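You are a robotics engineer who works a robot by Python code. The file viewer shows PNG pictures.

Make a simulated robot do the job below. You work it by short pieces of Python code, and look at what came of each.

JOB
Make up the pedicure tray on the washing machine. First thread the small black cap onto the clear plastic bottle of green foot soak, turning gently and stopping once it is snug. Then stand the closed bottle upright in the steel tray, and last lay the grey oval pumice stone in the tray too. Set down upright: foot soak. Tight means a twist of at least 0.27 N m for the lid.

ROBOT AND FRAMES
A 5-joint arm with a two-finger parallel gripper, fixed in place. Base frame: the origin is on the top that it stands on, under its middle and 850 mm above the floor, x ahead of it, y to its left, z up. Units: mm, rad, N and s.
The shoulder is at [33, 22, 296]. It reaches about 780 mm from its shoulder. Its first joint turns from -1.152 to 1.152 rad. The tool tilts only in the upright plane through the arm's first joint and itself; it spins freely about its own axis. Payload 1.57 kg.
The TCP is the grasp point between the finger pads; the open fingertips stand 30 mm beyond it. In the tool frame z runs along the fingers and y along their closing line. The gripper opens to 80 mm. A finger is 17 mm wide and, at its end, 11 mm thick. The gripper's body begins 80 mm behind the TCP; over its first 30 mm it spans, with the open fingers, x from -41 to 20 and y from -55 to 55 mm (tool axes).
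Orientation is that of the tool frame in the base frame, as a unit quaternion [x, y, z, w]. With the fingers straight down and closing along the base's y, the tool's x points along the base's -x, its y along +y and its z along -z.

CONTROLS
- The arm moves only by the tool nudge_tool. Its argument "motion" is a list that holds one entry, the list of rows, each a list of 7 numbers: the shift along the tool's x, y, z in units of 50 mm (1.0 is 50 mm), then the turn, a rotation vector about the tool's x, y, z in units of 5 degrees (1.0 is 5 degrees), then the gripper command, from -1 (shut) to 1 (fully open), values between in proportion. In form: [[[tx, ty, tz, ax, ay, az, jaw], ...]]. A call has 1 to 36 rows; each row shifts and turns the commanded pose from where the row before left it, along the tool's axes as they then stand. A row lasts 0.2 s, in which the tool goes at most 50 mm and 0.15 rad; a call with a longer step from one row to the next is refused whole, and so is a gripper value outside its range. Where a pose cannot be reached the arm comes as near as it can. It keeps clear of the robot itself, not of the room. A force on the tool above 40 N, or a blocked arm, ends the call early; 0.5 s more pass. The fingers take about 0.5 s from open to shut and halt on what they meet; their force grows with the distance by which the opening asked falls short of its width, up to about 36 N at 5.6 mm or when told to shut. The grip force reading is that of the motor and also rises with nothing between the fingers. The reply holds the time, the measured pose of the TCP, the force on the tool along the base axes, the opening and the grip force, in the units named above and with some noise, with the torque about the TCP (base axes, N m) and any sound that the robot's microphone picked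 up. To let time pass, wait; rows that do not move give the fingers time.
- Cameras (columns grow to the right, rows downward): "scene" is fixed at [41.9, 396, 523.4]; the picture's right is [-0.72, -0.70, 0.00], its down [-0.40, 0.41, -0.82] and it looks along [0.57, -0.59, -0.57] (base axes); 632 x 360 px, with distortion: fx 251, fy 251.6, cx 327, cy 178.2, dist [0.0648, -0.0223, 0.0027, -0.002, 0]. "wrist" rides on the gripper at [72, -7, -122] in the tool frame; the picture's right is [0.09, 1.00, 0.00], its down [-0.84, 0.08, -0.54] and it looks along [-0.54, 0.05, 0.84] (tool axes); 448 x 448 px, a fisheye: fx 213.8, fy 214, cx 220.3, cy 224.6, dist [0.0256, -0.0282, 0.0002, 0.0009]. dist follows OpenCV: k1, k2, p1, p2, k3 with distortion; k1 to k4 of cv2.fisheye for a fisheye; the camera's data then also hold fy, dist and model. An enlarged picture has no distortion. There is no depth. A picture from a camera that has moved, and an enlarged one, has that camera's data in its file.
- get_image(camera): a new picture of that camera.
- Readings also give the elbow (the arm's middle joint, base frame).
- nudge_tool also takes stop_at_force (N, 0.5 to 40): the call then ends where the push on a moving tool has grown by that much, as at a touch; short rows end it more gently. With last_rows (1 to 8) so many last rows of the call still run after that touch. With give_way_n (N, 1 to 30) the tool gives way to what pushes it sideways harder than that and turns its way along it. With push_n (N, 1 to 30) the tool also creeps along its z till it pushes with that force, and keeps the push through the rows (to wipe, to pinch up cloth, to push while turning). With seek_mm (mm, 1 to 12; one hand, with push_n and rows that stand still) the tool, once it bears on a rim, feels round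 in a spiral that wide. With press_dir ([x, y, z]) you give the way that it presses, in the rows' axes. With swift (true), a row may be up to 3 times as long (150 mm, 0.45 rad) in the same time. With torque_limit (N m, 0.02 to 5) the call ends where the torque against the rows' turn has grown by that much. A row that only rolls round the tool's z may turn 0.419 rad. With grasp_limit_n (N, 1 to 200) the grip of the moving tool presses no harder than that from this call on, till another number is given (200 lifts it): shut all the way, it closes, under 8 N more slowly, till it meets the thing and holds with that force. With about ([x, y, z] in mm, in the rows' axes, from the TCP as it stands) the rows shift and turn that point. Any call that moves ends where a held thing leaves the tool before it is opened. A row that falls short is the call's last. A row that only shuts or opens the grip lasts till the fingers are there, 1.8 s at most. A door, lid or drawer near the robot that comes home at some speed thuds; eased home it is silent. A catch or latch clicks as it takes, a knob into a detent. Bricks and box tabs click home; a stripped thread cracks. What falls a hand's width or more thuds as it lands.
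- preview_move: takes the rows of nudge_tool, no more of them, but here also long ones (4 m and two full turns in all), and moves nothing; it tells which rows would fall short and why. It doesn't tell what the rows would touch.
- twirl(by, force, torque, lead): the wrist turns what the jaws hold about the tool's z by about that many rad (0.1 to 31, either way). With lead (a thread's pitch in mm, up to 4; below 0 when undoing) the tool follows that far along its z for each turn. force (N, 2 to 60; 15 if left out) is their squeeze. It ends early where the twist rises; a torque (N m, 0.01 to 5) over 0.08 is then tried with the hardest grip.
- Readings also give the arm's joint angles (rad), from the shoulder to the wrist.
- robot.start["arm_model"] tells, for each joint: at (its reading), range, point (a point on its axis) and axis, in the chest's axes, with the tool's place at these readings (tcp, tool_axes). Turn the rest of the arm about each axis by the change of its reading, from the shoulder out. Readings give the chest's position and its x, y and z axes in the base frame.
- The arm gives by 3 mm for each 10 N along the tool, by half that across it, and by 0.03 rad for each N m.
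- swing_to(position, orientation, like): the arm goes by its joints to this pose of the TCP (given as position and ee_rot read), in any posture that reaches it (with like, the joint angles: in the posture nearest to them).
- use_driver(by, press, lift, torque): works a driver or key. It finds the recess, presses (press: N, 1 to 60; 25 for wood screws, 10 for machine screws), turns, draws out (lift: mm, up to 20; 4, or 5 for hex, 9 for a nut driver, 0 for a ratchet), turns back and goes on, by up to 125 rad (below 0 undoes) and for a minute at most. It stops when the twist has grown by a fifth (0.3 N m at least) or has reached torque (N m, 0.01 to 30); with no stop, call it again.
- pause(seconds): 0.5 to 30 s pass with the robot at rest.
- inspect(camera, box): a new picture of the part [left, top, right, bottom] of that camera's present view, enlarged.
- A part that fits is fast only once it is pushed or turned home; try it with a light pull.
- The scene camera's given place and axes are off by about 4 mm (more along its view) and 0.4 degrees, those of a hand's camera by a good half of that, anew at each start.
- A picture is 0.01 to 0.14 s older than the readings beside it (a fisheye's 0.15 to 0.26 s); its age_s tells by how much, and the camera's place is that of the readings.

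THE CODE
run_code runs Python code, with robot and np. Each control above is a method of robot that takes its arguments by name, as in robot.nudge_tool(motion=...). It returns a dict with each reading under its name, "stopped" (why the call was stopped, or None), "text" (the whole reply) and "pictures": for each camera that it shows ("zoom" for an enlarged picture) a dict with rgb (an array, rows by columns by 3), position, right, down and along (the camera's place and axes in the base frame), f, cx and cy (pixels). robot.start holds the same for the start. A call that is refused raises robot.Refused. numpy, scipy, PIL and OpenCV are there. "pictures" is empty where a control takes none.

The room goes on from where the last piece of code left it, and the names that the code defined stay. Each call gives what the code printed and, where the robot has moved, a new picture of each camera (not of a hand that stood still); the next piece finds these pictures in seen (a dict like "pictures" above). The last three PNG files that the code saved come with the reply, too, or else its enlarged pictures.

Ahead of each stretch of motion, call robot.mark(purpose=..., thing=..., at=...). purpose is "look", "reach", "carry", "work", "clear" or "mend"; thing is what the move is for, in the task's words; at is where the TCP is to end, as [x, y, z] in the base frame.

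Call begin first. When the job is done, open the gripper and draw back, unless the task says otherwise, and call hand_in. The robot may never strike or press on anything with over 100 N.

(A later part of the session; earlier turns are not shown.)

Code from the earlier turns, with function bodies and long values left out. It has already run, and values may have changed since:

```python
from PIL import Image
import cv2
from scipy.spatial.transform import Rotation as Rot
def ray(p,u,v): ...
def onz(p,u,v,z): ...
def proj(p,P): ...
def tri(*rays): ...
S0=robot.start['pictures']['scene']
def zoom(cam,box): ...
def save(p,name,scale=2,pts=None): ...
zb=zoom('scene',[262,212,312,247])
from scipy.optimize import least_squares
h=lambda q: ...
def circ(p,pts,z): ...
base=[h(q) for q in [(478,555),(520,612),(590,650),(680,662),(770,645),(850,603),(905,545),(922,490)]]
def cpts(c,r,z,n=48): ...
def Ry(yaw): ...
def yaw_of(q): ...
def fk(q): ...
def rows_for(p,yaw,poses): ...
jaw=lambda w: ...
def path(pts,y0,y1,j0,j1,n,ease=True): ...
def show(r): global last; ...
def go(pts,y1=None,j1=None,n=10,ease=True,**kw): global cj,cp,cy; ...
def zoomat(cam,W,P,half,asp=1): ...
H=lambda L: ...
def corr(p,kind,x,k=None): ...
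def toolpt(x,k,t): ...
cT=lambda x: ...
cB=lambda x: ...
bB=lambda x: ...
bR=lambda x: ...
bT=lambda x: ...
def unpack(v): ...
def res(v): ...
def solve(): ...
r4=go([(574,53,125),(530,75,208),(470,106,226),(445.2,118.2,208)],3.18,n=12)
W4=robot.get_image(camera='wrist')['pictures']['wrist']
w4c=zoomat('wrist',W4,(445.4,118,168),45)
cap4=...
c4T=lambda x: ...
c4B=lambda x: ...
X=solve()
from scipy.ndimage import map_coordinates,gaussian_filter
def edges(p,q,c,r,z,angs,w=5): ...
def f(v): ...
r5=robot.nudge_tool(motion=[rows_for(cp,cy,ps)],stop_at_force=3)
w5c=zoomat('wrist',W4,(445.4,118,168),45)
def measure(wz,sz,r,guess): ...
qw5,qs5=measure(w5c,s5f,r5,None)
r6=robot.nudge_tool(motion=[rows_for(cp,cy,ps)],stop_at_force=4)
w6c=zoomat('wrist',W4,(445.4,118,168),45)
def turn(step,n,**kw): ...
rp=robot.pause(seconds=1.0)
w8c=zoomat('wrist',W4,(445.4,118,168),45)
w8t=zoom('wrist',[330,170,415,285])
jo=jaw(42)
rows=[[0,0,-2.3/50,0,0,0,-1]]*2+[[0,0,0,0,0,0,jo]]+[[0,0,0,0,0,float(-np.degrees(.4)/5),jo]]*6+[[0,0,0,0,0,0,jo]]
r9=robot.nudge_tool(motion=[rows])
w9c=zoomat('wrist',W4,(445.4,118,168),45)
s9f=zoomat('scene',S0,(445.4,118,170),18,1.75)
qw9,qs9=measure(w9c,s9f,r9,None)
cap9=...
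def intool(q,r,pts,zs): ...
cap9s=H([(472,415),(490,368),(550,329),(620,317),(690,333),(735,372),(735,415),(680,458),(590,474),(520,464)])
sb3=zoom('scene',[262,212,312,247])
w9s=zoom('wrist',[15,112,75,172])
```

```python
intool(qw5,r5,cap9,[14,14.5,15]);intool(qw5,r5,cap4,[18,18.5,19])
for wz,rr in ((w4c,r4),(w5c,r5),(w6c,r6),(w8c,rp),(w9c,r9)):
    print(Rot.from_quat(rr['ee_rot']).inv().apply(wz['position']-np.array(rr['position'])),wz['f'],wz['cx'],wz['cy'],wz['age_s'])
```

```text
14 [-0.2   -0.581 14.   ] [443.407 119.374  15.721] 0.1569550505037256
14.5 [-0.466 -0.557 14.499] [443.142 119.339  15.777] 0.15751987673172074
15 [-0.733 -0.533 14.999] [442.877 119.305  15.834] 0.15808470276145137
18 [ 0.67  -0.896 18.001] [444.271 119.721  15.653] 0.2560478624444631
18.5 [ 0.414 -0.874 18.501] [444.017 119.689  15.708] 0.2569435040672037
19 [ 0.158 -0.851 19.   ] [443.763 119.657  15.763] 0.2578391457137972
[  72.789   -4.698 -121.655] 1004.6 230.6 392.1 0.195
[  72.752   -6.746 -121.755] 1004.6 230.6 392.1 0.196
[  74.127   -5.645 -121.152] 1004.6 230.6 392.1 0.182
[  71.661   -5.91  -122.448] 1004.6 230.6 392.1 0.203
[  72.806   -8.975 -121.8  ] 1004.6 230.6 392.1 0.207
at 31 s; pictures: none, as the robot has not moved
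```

```python
r=robot.nudge_tool(motion=[[[-.3/50,.3/50,-2.2/50,0,0,0,jo],[0,0,0,0,0,0,-1]]]);show(r)
r10=robot.nudge_tool(motion=[[[0,0,0,0,0,0,-1]]*10],push_n=30);show(r10);print(r10['text'])
w10c=zoomat('wrist',W4,(445.4,118,168),45);save(w10c,'a.png')
s10f=zoomat('scene',S0,(445.4,118,170),18,1.75);save(s10f,'c.png')
```

```text
{'stopped': None, 'clock': 31.4, 'position': [443.8, 118.2, 186.8], 'force': [0.0, 0.2, 0.0], 'ft_torque': [0.01, -0.01, -0.03], 'gripper_width': 30.6, 'grasp_force': 35.9, 'joint angles': [-0.26, 0.469, 0.0, 1.559, 0.0, 1.114, 0.517]} yaw -0.257 z axis [ 0.  0. -1.]
{'stopped': None, 'clock': 33.6, 'position': [445.5, 118.8, 187.1], 'force': [-4.6, -0.8, 28.4], 'ft_torque': [-0.18, 0.18, -0.01], 'gripper_width': 30.6, 'grasp_force': 36.2, 'joint angles': [-0.26, 0.471, 0.0, 1.557, 0.0, 1.107, 0.518]} yaw -0.257 z axis [ 0.004  0.001 -1.   ]
clock: 33.6
position: [445.5, 118.8, 187.1]
ee_rot: [0.128, 0.992, 0.001, 0.002]
force: [-4.6, -0.8, 28.4]
mean force: [-4.22, -1.29, 25.49]
ft_torque: [-0.18, 0.18, -0.01]
gripper_width: 30.6
grasp_force: 36.2
joint angles: [-0.26, 0.471, 0.0, 1.557, 0.0, 1.107, 0.518]
elbow: [169.0, 45.5, 513.7]
joints allow a turn about the tool's z of: [2.443, -3.491]
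chest position: [-0.4, 0.4, 295.5]
chest axes: [[1.0, 0.0, 0.0003], [0.0, 1.0, 0.0001], [-0.0003, -0.0001, 1.0]]
at 34 s; pictures: scene, wrist, a.png, c.png
```

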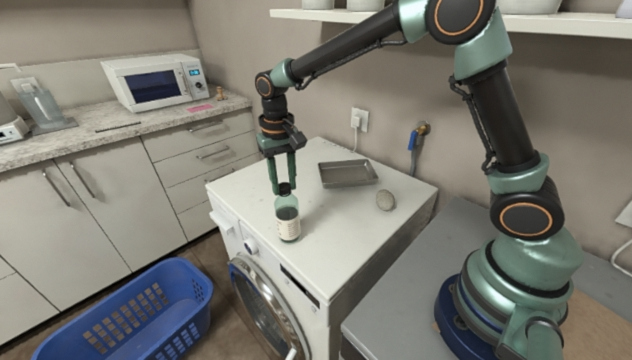

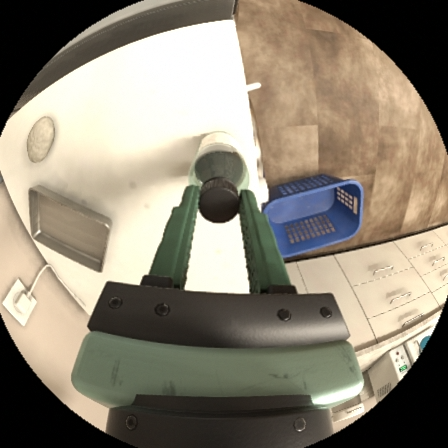

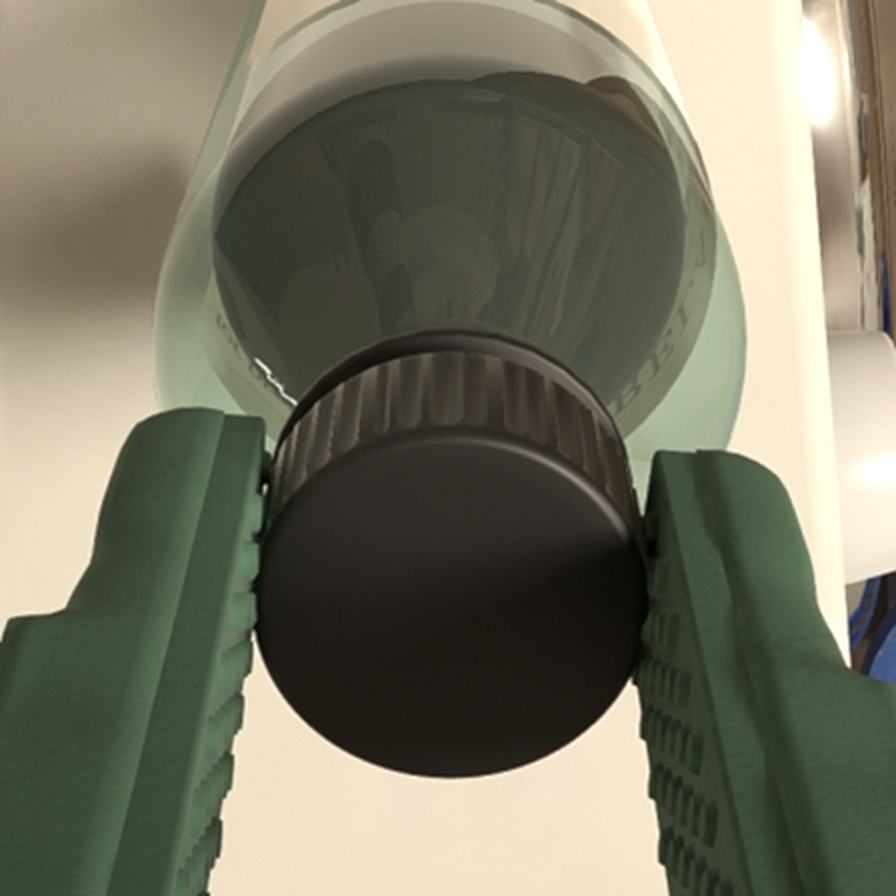

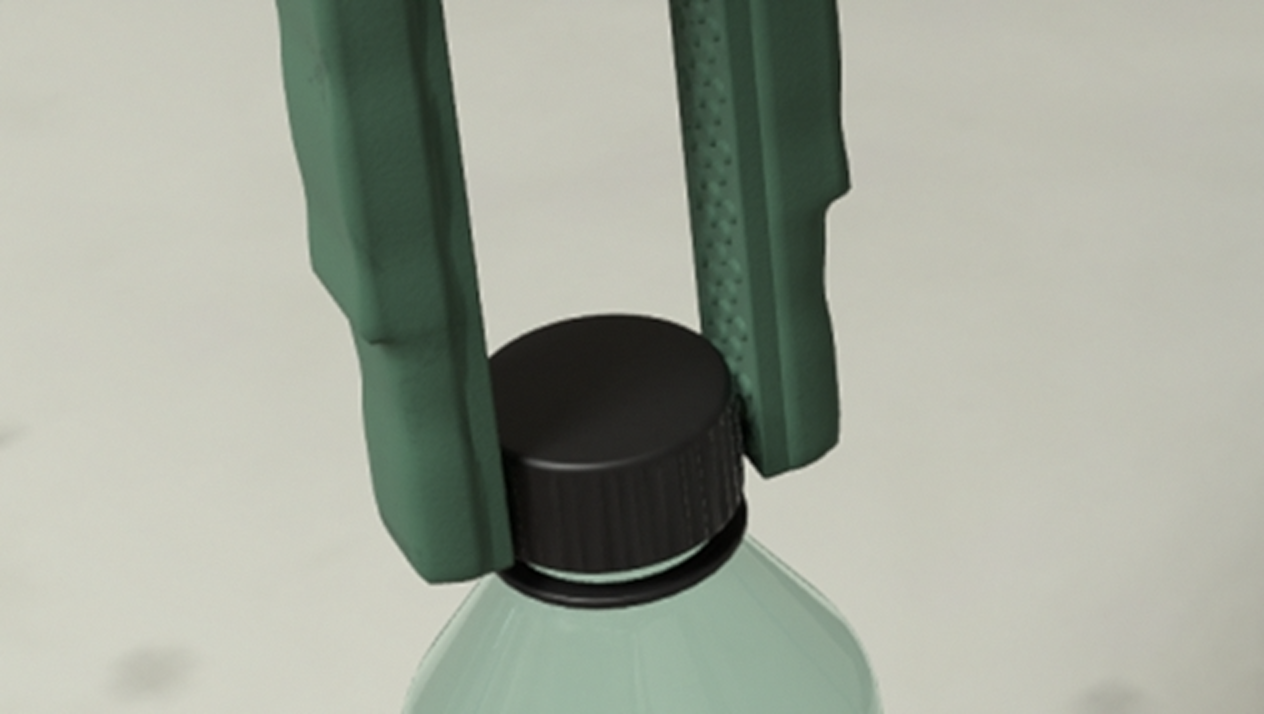

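```python
cy=-.257;cp=np.array([444.5,118.3,187.])
def shift(d,n=2,still=3,**kw):
    t=Ry(cy).inv().apply(np.array(d,float))/50/n
    r=robot.nudge_tool(motion=[[[*map(float,t),0,0,0,-1]]*n+[[0,0,0,0,0,0,-1]]*still],**kw);show(r);print(r.get('mean force'));return r
r11=shift([-2.2,-.6,-3.4],3,3)
sb4=zoom('scene',[262,212,312,247]);save(sb4,'a.png',2,base)
s11f=zoomat('scene',S0,(445.4,118,170),18,1.75);save(s11f,'c.png')
w11c=zoomat('wrist',W4,(445.4,118,168),45);save(w11c,'b.png')
```

```text
{'stopped': None, 'clock': 34.9, 'position': [445.3, 118.4, 188.3], 'force': [-4.0, -1.7, 37.7], 'ft_torque': [-0.23, 0.17, -0.02], 'gripper_width': 30.6, 'grasp_force': 35.9, 'joint angles': [-0.26, 0.464, 0.0, 1.569, 0.0, 1.096, 0.518]} yaw -0.257 z axis [ 0.013  0.006 -1.   ]
[-4.22, -1.77, 36.89]
at 35 s; pictures: scene, wrist, a.png, c.png, b.png
```

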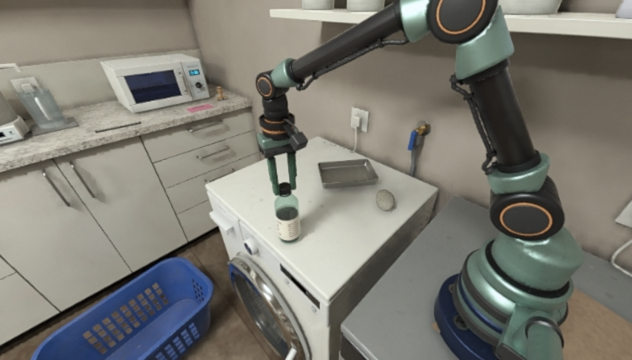

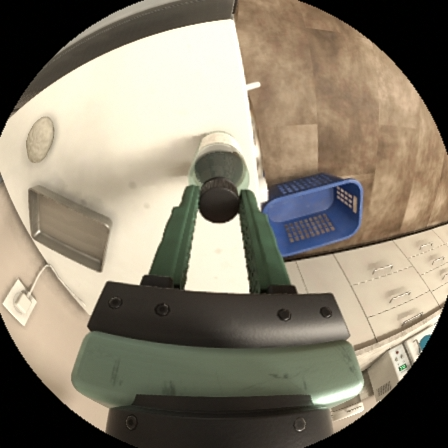

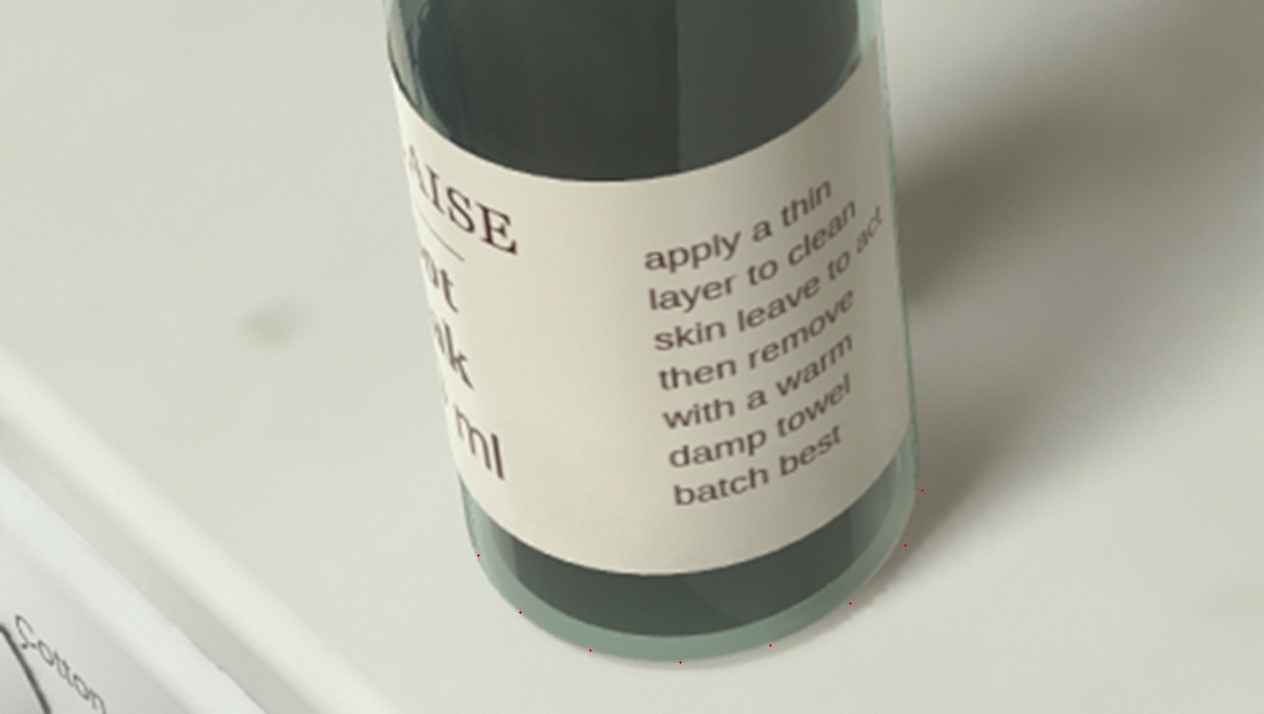

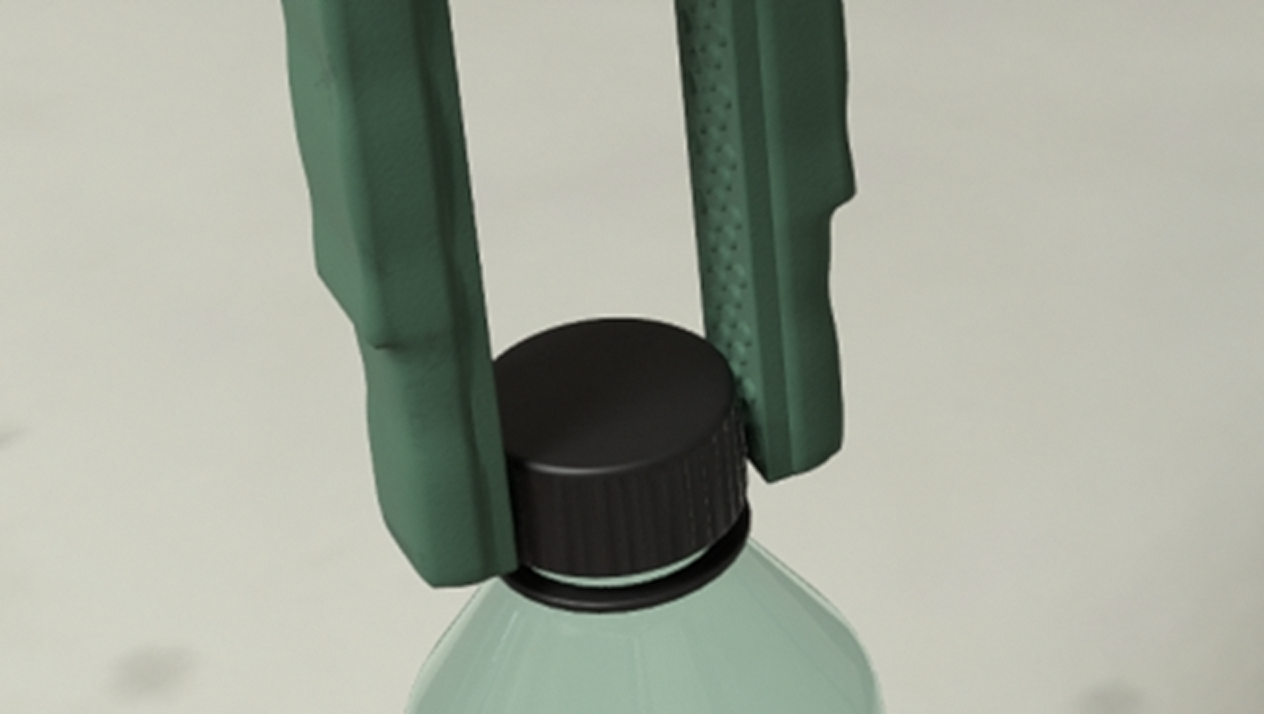

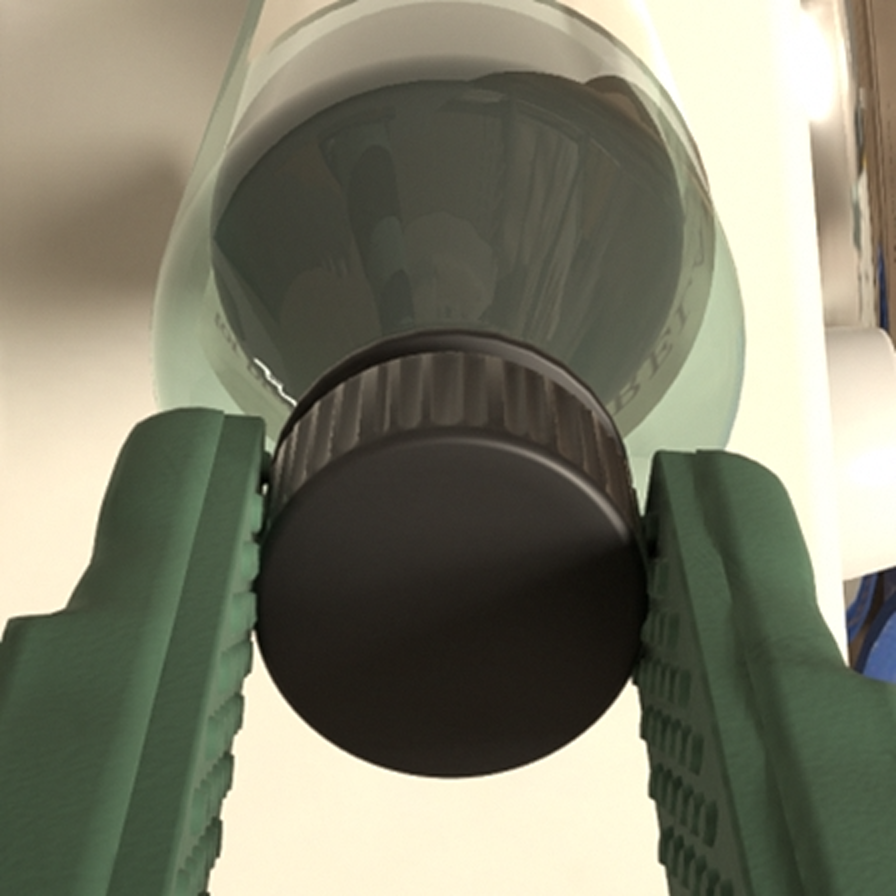

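```python
Ri=Ry(cy).inv()
t=Ri.apply([-1.2,-.4,1.0])/50/2;a=np.degrees(Ri.apply(np.array([-.258,.966,0])*.013))/5/2
r12=robot.nudge_tool(motion=[[[*map(float,t),*map(float,a),-1]]*2+[[0,0,0,0,0,0,-1]]*3]);show(r12);print(r12.get('mean force'))
def cop(r):
    F=np.array(r.get('mean force') or r['force']);T=np.array(r['ft_torque'])*1000
    return (-187*F[0]-T[1])/F[2],(T[0]-187*F[1])/F[2]
print(cop(r12))
```

```text
{'stopped': None, 'clock': 36.0, 'position': [445.1, 118.2, 188.3], 'force': [-3.5, -0.7, 34.9], 'ft_torque': [-0.08, 0.05, 0.0], 'gripper_width': 30.6, 'grasp_force': 35.9, 'joint angles': [-0.26, 0.464, 0.0, 1.569, 0.0, 1.096, 0.518]} yaw -0.257 z axis [ 0.012  0.002 -1.   ]
[-2.63, -0.29, 34.08]
(np.float64(12.963908450704226), np.float64(-0.756161971830986))
at 36 s; pictures: scene, wrist
```

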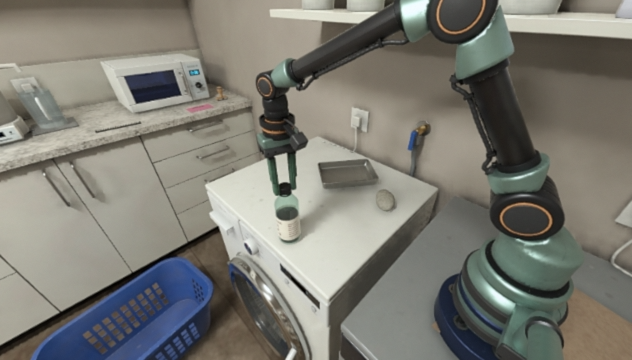

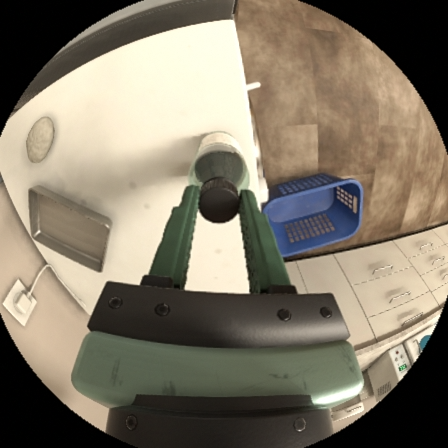

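```python
t=Ri.apply([-1.3,-.2,-.9])/50/2
rows=[[*map(float,t),0,0,0,-1]]*2+[[0,0,0,0,0,float(np.degrees(.04)/5),-1]]*10
r13=robot.nudge_tool(motion=[rows],torque_limit=.32);show(r13);print(r13['text']);print(cop(r13))
sb5=zoom('scene',[262,212,312,247]);save(sb5,'a.png',2,base)
s13f=zoomat('scene',S0,(445.4,118,170),18,1.75);save(s13f,'c.png')
w13c=zoomat('wrist',W4,(445.4,118,168),45);save(w13c,'b.png')
```

```text
{'stopped': None, 'clock': 39.6, 'position': [444.2, 118.1, 187.7], 'force': [0.9, -0.7, 32.8], 'ft_torque': [-0.23, -0.02, 0.23], 'gripper_width': 30.6, 'grasp_force': 36.0, 'joint angles': [-0.262, 0.461, 0.0, 1.574, 0.0, 1.093, 0.911]} yaw -0.652 z axis [ 0.014  0.004 -1.   ]
clock: 39.6
position: [444.2, 118.1, 187.7]
ee_rot: [0.32, 0.947, 0.004, 0.006]
force: [0.9, -0.7, 32.8]
ft_torque: [-0.23, -0.02, 0.23]
gripper_width: 30.6
grasp_force: 36.0
joint angles: [-0.262, 0.461, 0.0, 1.574, 0.0, 1.093, 0.911]
elbow: [172.8, 43.2, 513.8]
joints allow a turn about the tool's z of: [2.094, -3.84]
chest position: [-0.4, 0.4, 295.5]
chest axes: [[1.0, 0.0, 0.0004], [0.0, 1.0, 0.0001], [-0.0004, -0.0001, 1.0]]
(np.float64(-4.521341463414635), np.float64(-3.0213414634146343))
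at 40 s; pictures: scene, wrist, a.png, c.png, b.png
```

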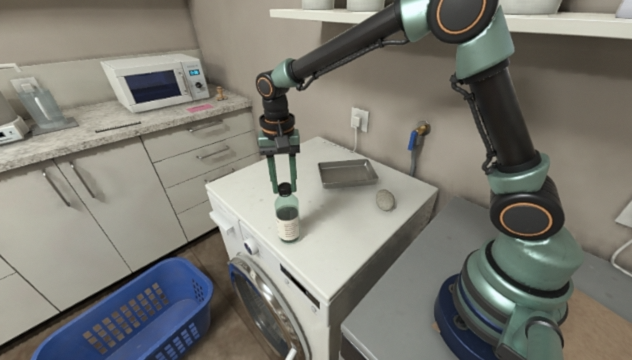

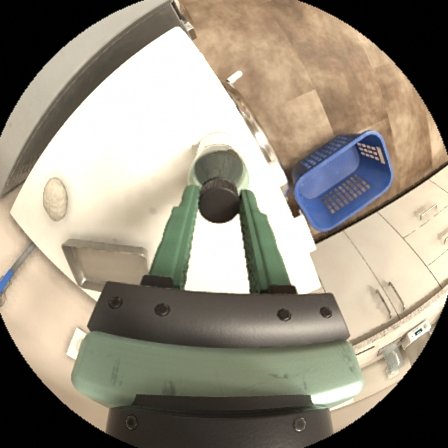

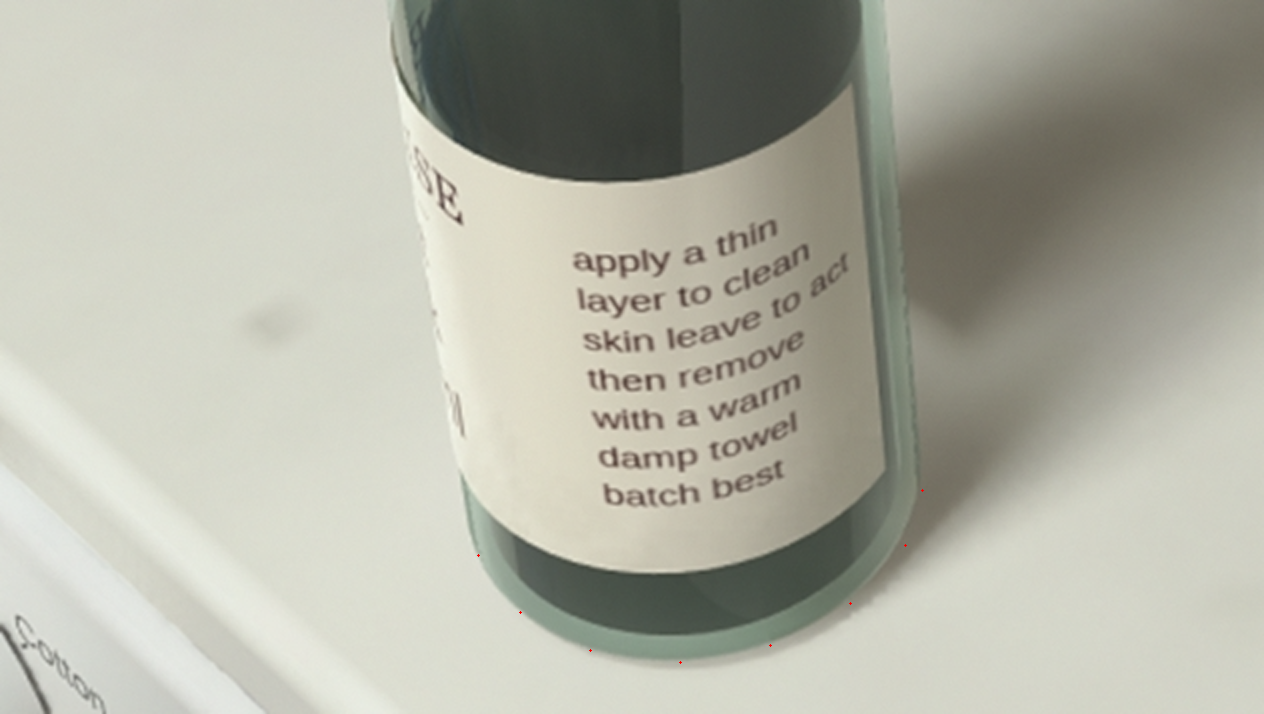

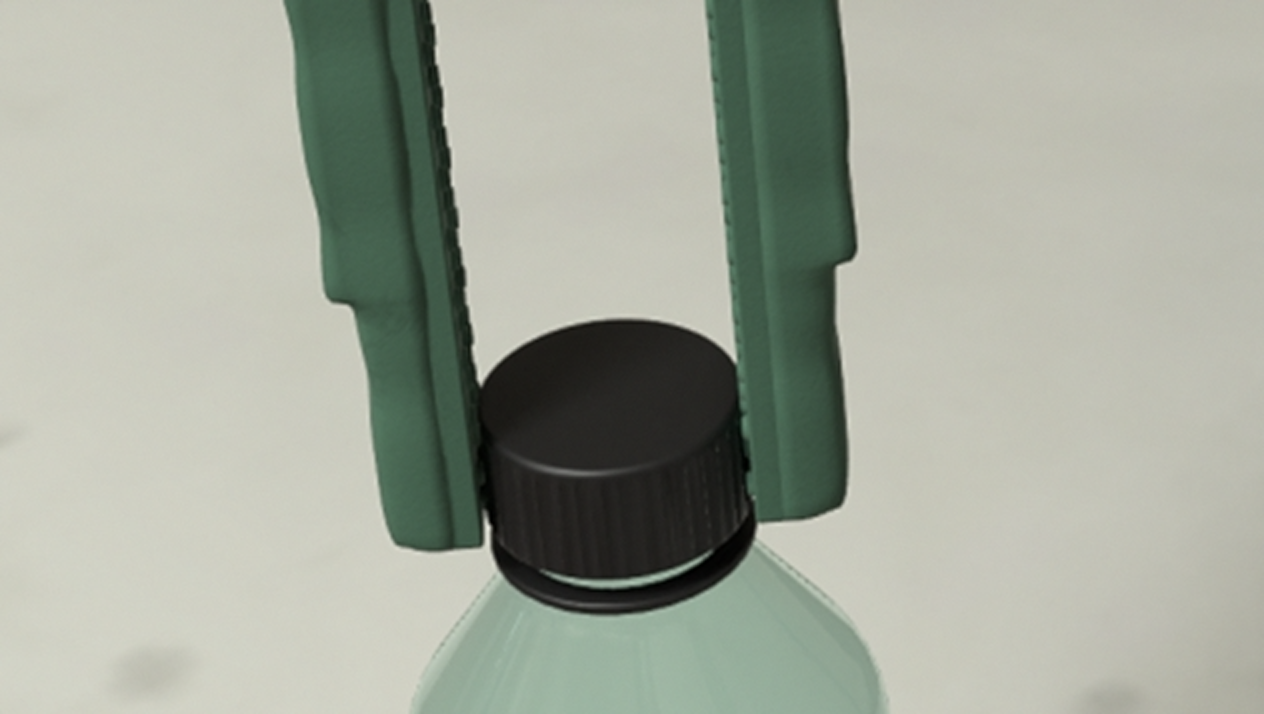

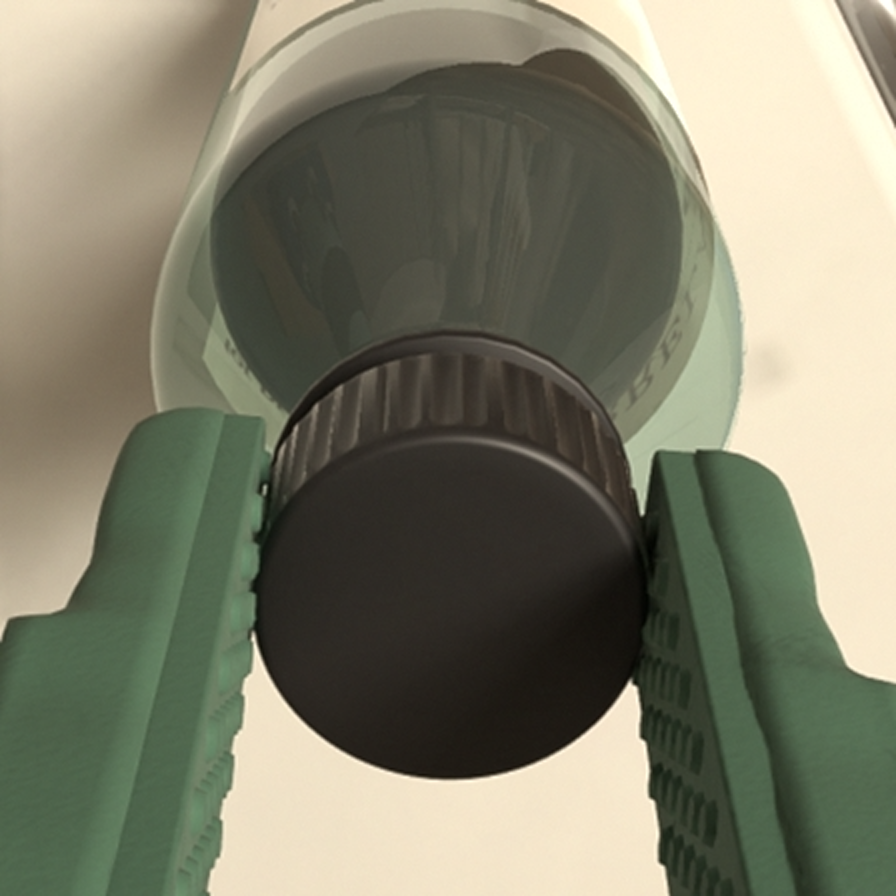

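```python
def sample(n):
    T=[];F=[]
    for i in range(n):
        r=robot.pause(seconds=.5);T.append(r['ft_torque']);F.append(r['mean force'])
    T=np.array(T);F=np.array(F);print('Tz',T[:,2],'mean T',T.mean(0),'Fz',F[:,2],'mean F',F.mean(0));return r,T,F
rp2,T1,F1=sample(6)
sb6=zoom('scene',[262,212,312,247])
w14c=zoomat('wrist',W4,(445.4,118,168),45)
# label angle by unwrapping
def unwrap(p,c=None):
    q=corr(p,'s',X)
    if c is None:
        g=p['rgb'].astype(float);c=np.array([445.4,118.5])
    A=np.radians(np.arange(70,225,.1));Z=np.arange(72,14,-.25)
    AA,ZZ=np.meshgrid(A,Z);P=np.stack([c[0]+30*np.cos(AA),c[1]+30*np.sin(AA),ZZ],-1).reshape(-1,3)
    uv=proj(q,P).reshape(*AA.shape,2).astype(np.float32)
    im=cv2.remap(p['rgb'].mean(2).astype(np.float32),uv[...,0],uv[...,1],cv2.INTER_CUBIC)
    return im
def dang(p1,p2,lo,hi):
    a,b=unwrap(p1),unwrap(p2);a=a/gaussian_filter(a,(8,30));b=b/gaussian_filter(b,(8,30))
    m=cv2.matchTemplate(b,a[25:-25,lo:hi],cv2.TM_CCOEFF_NORMED);_,v,_,l=cv2.minMaxLoc(m);return np.radians((l[0]-lo)*.1),v,l[1]-25
print(dang(sb4,sb5,650,1100),dang(sb5,sb6,500,1100))
Image.fromarray(np.vstack([unwrap(p) for p in (zb,sb3,sb4,sb6)]).clip(0,255).astype(np.uint8)).save('a.png')
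```

```text
Tz [0.2  0.15 0.11 0.16 0.09 0.05] mean T [-0.217 -0.02   0.127] Fz [33.32 33.27 33.34 32.86 33.68 33.3 ] mean F [ 1.102 -1.06  33.295]
(np.float64(-0.2949606435870417), 0.9528332948684692, 1) (np.float64(-0.013962634015954637), 0.9798892140388489, 0)
at 43 s; pictures: scene, wrist, a.png
```

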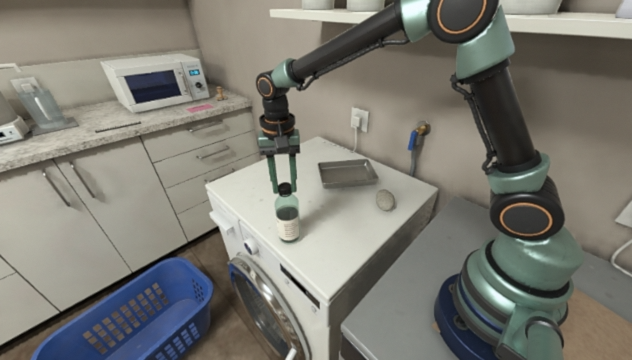

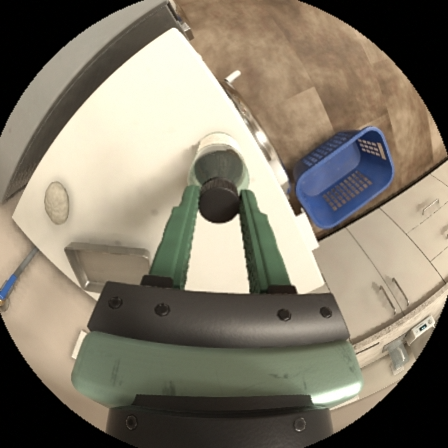

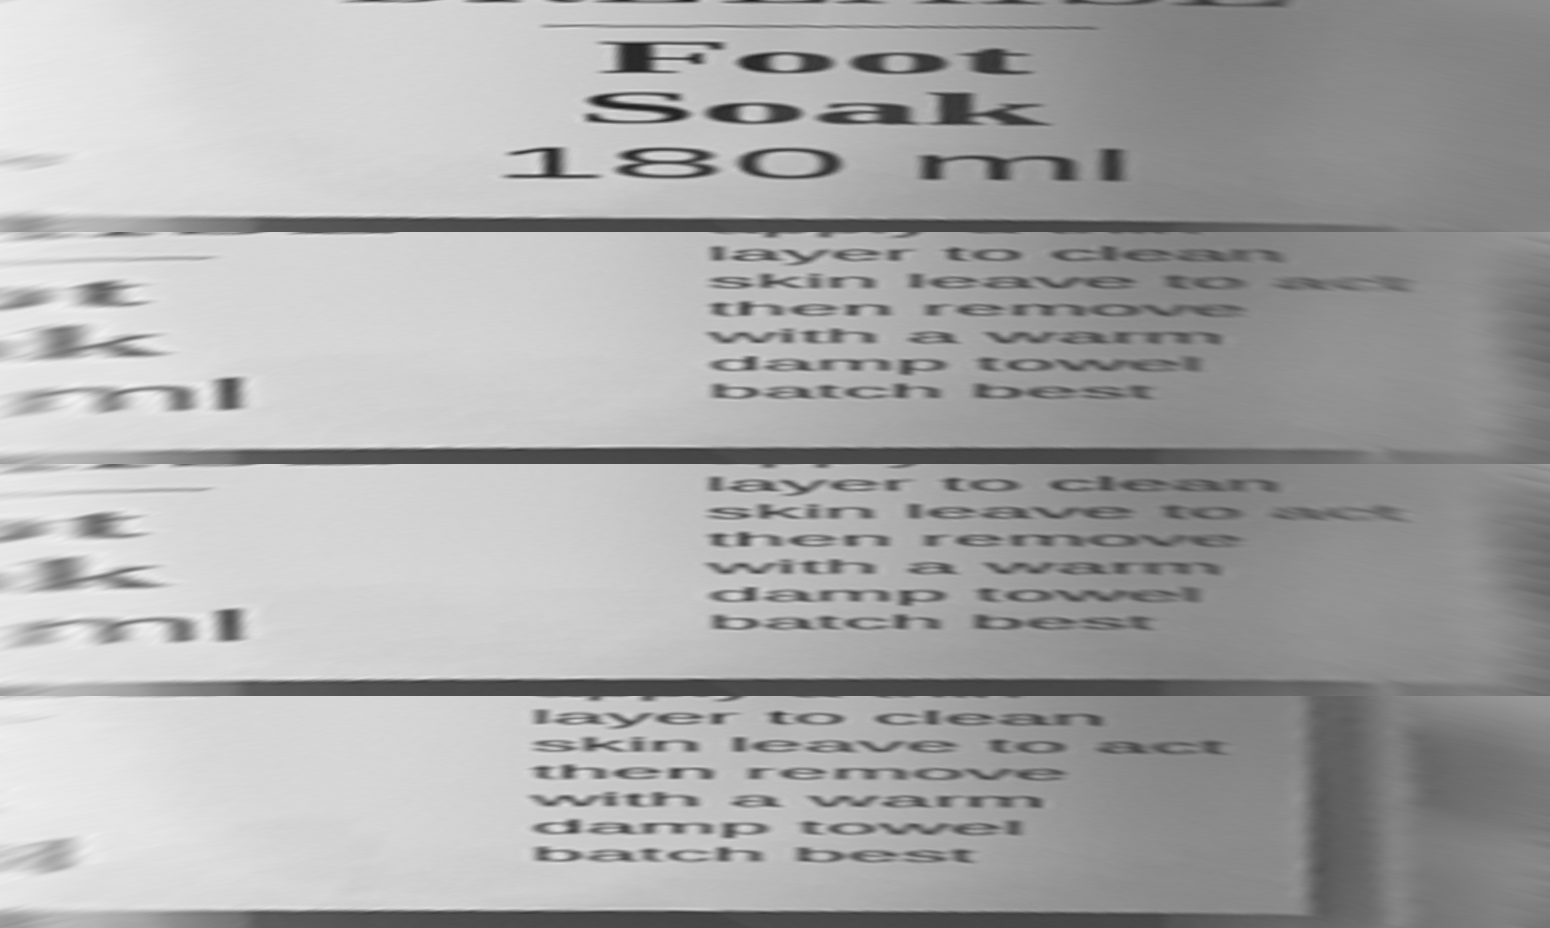

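```python
cy=-.657
r15=shift([0,0,-2.1],2,3);print(cop(r15))
```

```text
{'stopped': None, 'clock': 43.7, 'position': [444.3, 118.1, 187.7], 'force': [0.5, -0.1, 37.4], 'ft_torque': [-0.17, 0.01, 0.02], 'gripper_width': 30.6, 'grasp_force': 35.8, 'joint angles': [-0.26, 0.461, 0.0, 1.574, 0.0, 1.093, 0.92]} yaw -0.658 z axis [ 0.011  0.002 -1.   ]
[0.4, -0.52, 37.65]
(np.float64(-2.252324037184595), np.float64(-1.9325365205843292))
at 44 s; pictures: scene, wrist
```

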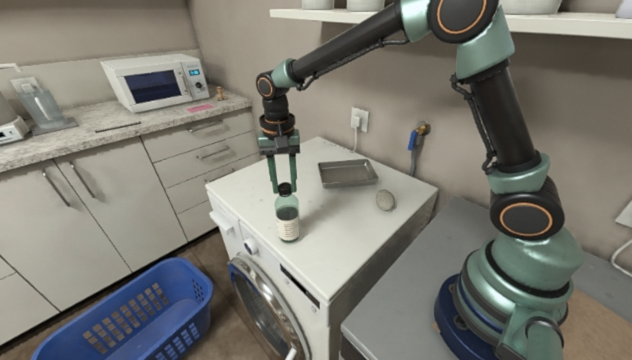

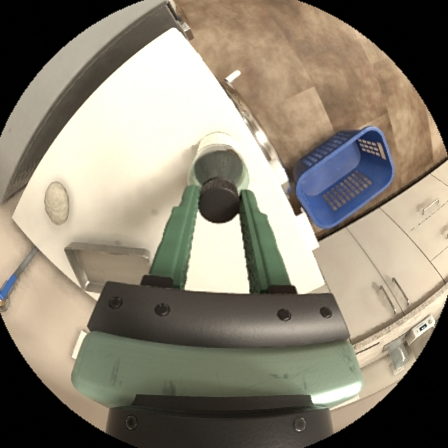

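```python
out=[]
for i in range(4):
    dz=.5 if i==0 else 0
    r=robot.nudge_tool(motion=[[[0,0,dz/100,0,0,float(np.degrees(.04)/5),-1]]*2],torque_limit=.33);show(r);out.append(r)
    if r['stopped'] or r['ft_torque'][2]>.33:break
sb7=zoom('scene',[262,212,312,247]);print(dang(sb6,sb7,520,1100))
w16c=zoomat('wrist',W4,(445.4,118,168),45);save(w16c,'b.png');save(w14c,'a.png')
```

```text
{'stopped': 'stopped in row 2: the force on the tool passed its limit at 41 N (the readings are from after the stop); the commanded pose is now the measured one', 'clock': 44.5, 'position': [444.0, 118.8, 186.4], 'force': [-0.3, 0.1, 0.6], 'ft_torque': [0.0, -0.03, 0.0], 'gripper_width': 30.6, 'grasp_force': 35.8, 'joint angles': [-0.262, 0.464, 0.0, 1.569, 0.0, 1.098, 0.929]} yaw -0.668 z axis [ 0.01   0.003 -1.   ]
(np.float64(0.0), 0.9538937211036682, -3)
at 45 s; hardest force stop 41 N; pictures: scene, wrist, b.png, a.png
```

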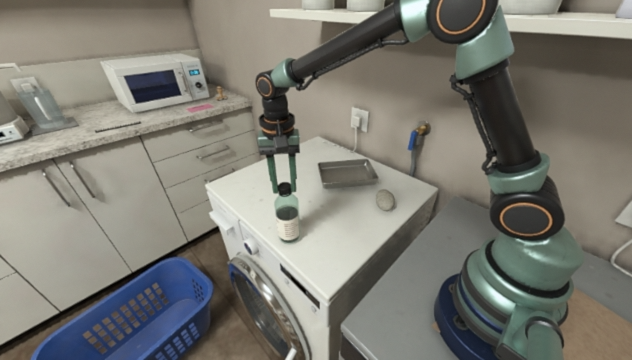

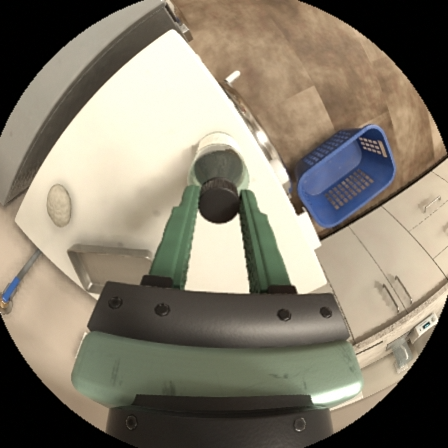

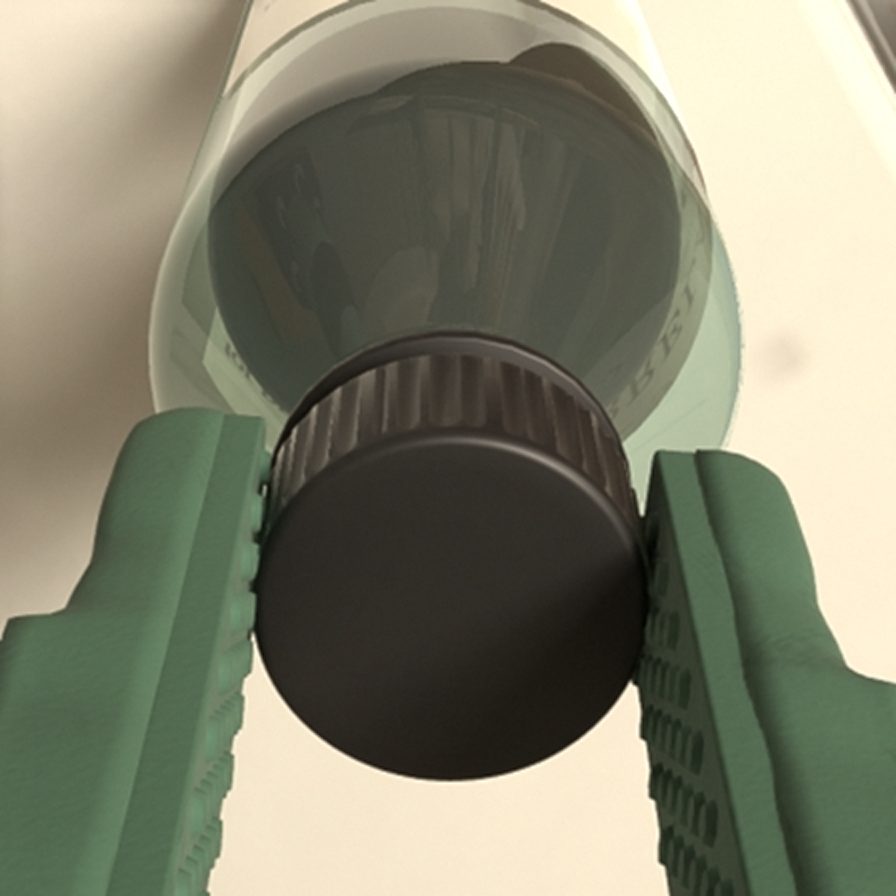

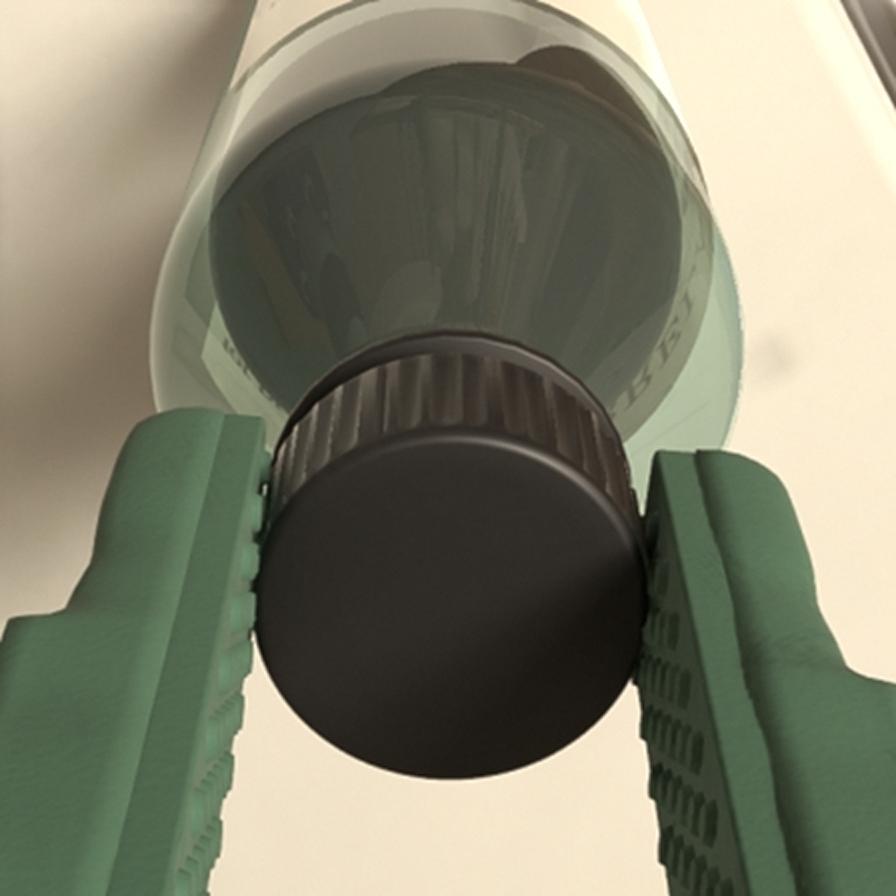

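```python
s16f=zoomat('scene',S0,(445.4,118,170),18,1.75)
def ringc(p):
    q=corr(p,'s',X);e=edges(p,q,(445,118.8),16.4,150.6,np.arange(85,215,5),w=7)
    P=np.array([onz(q,*u,150.6)[:2] for u in e]);s=least_squares(lambda a:np.linalg.norm(P-a,axis=1)-16.4,[445,118],loss='soft_l1',f_scale=.2);return s.x
def basec(p):
    q=corr(p,'s',X);e=edges(p,q,(445.6,118.2),30.1,1,np.arange(85,205,5),w=7)
    P=np.array([onz(q,*u,1)[:2] for u in e]);s=least_squares(lambda a:np.linalg.norm(P-a,axis=1)-30.1,[445,118],loss='soft_l1',f_scale=.2);return s.x
for n,a,b in (('free',s9f,sb3),('37N',s11f,sb4),('after turn',s13f,sb5),('now',s16f,sb7)):print(n,ringc(a),basec(b))
save(s16f,'a.png');save(sb7,'b.png',2,base)
zg=zoom('scene',[310,170,520,360]);save(zg,'c.png')
```

```text
free [445.175 119.035] [445.751 117.871]
37N [445.99  118.977] [445.671 117.637]
after turn [445.059 118.626] [445.565 117.361]
now [445.898 118.611] [446.146 117.453]
at 45 s; pictures: a.png, b.png, c.png
```

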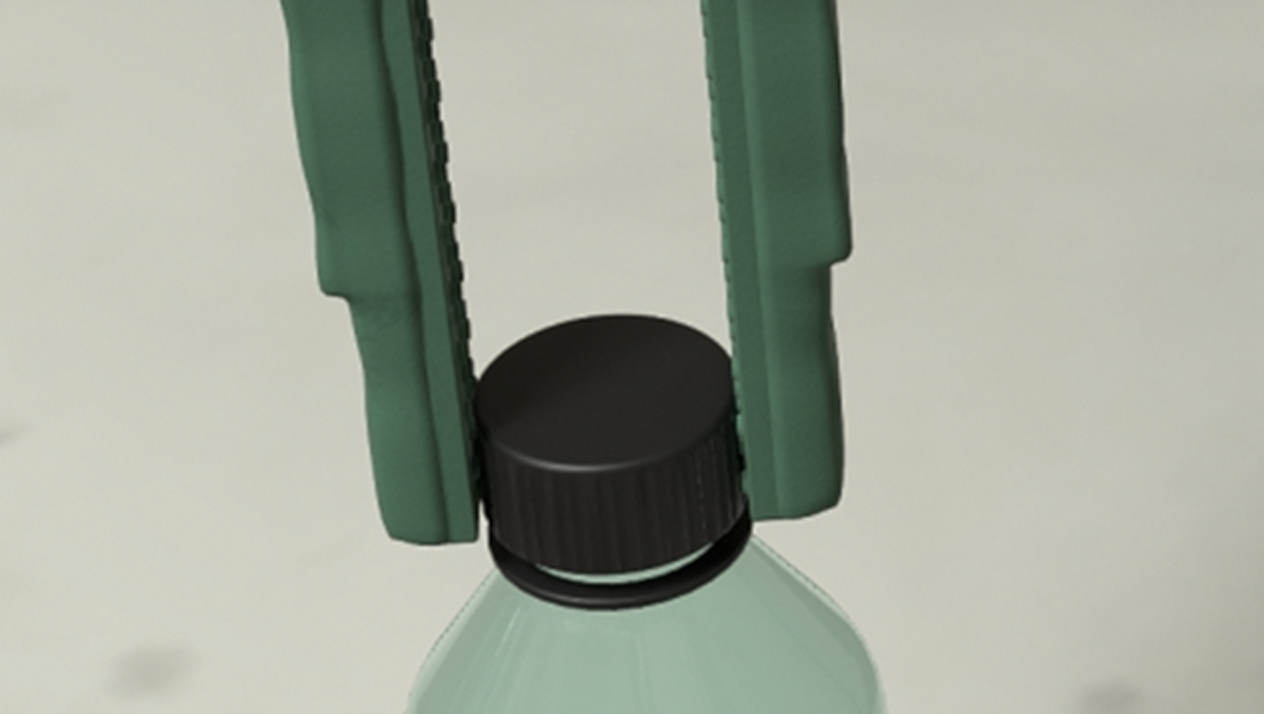

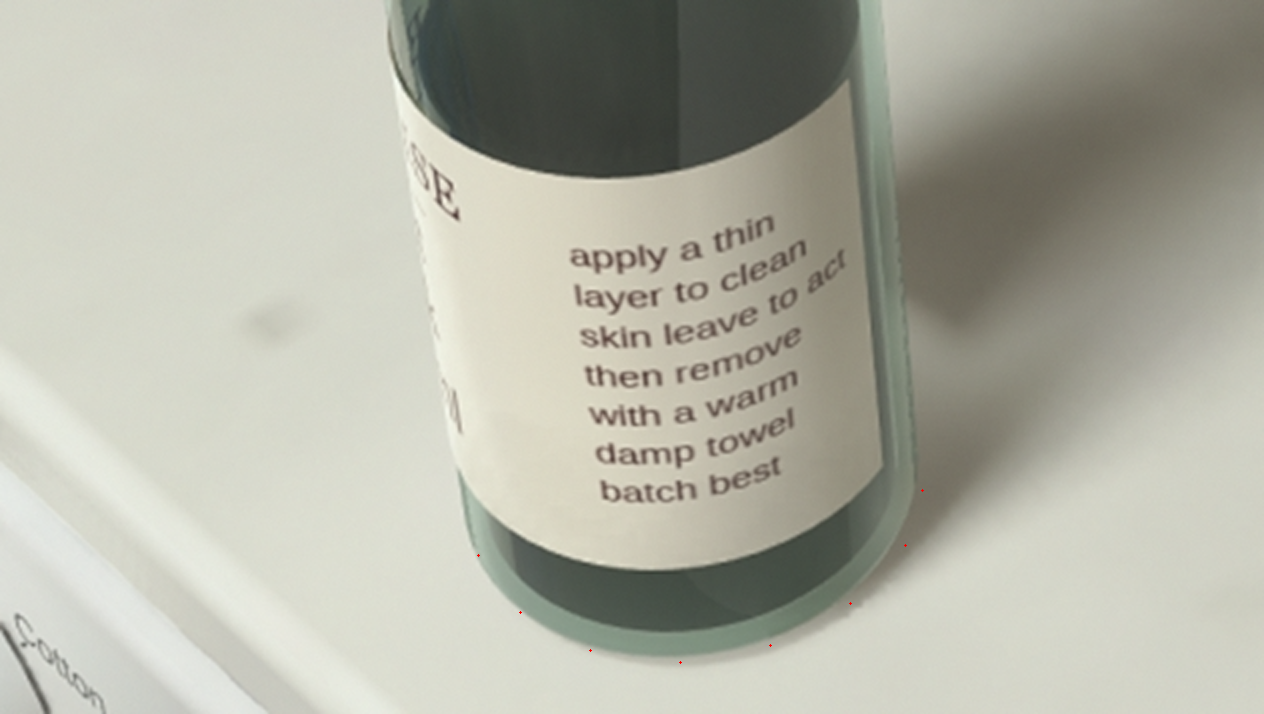

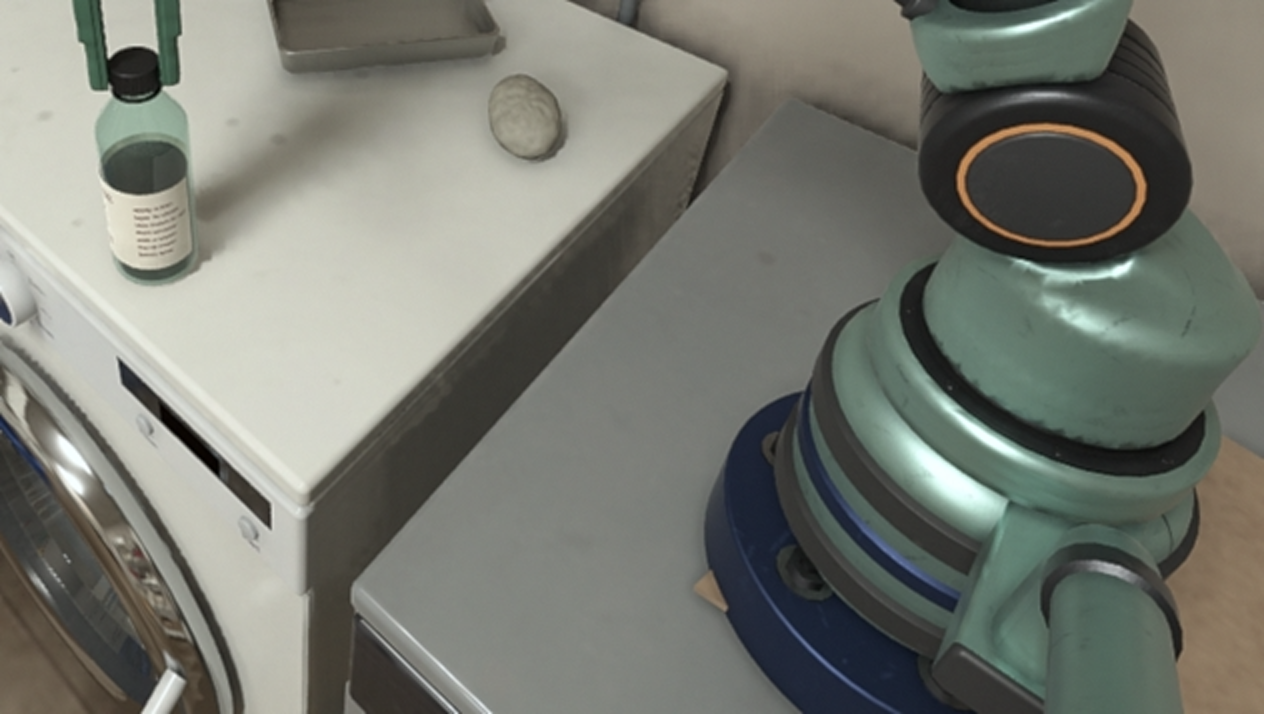

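```python
robot.mark(purpose='work',thing='small black cap',at=[444.2,118.3,187])
cy=-.668;Ri=Ry(cy).inv()
t=Ri.apply([-3.7,-1.0,0])/50;a=np.degrees(Ri.apply(np.array([-.258,.966,0])*.02))/5
rows=[[*map(float,t*w),*map(float,a*w),-1] for w in (.25,.3,.25,.2)]+[[0,0,0,0,0,0,-1]]*6
r17=robot.nudge_tool(motion=[rows],push_n=30);show(r17);print(r17.get('mean force'),cop(r17))
```

```text
{'stopped': None, 'clock': 46.7, 'position': [443.9, 118.7, 186.2], 'force': [0.6, 0.9, 28.2], 'ft_torque': [0.04, -0.12, 0.02], 'gripper_width': 30.6, 'grasp_force': 35.9, 'joint angles': [-0.26, 0.466, 0.0, 1.569, 0.0, 1.098, 0.929]} yaw -0.666 z axis [ 0.01   0.003 -1.   ]
[-0.25, 0.42, 29.66] (np.float64(5.622049898853675), np.float64(-1.2993931220498987))
at 47 s; pictures: scene, wrist
```

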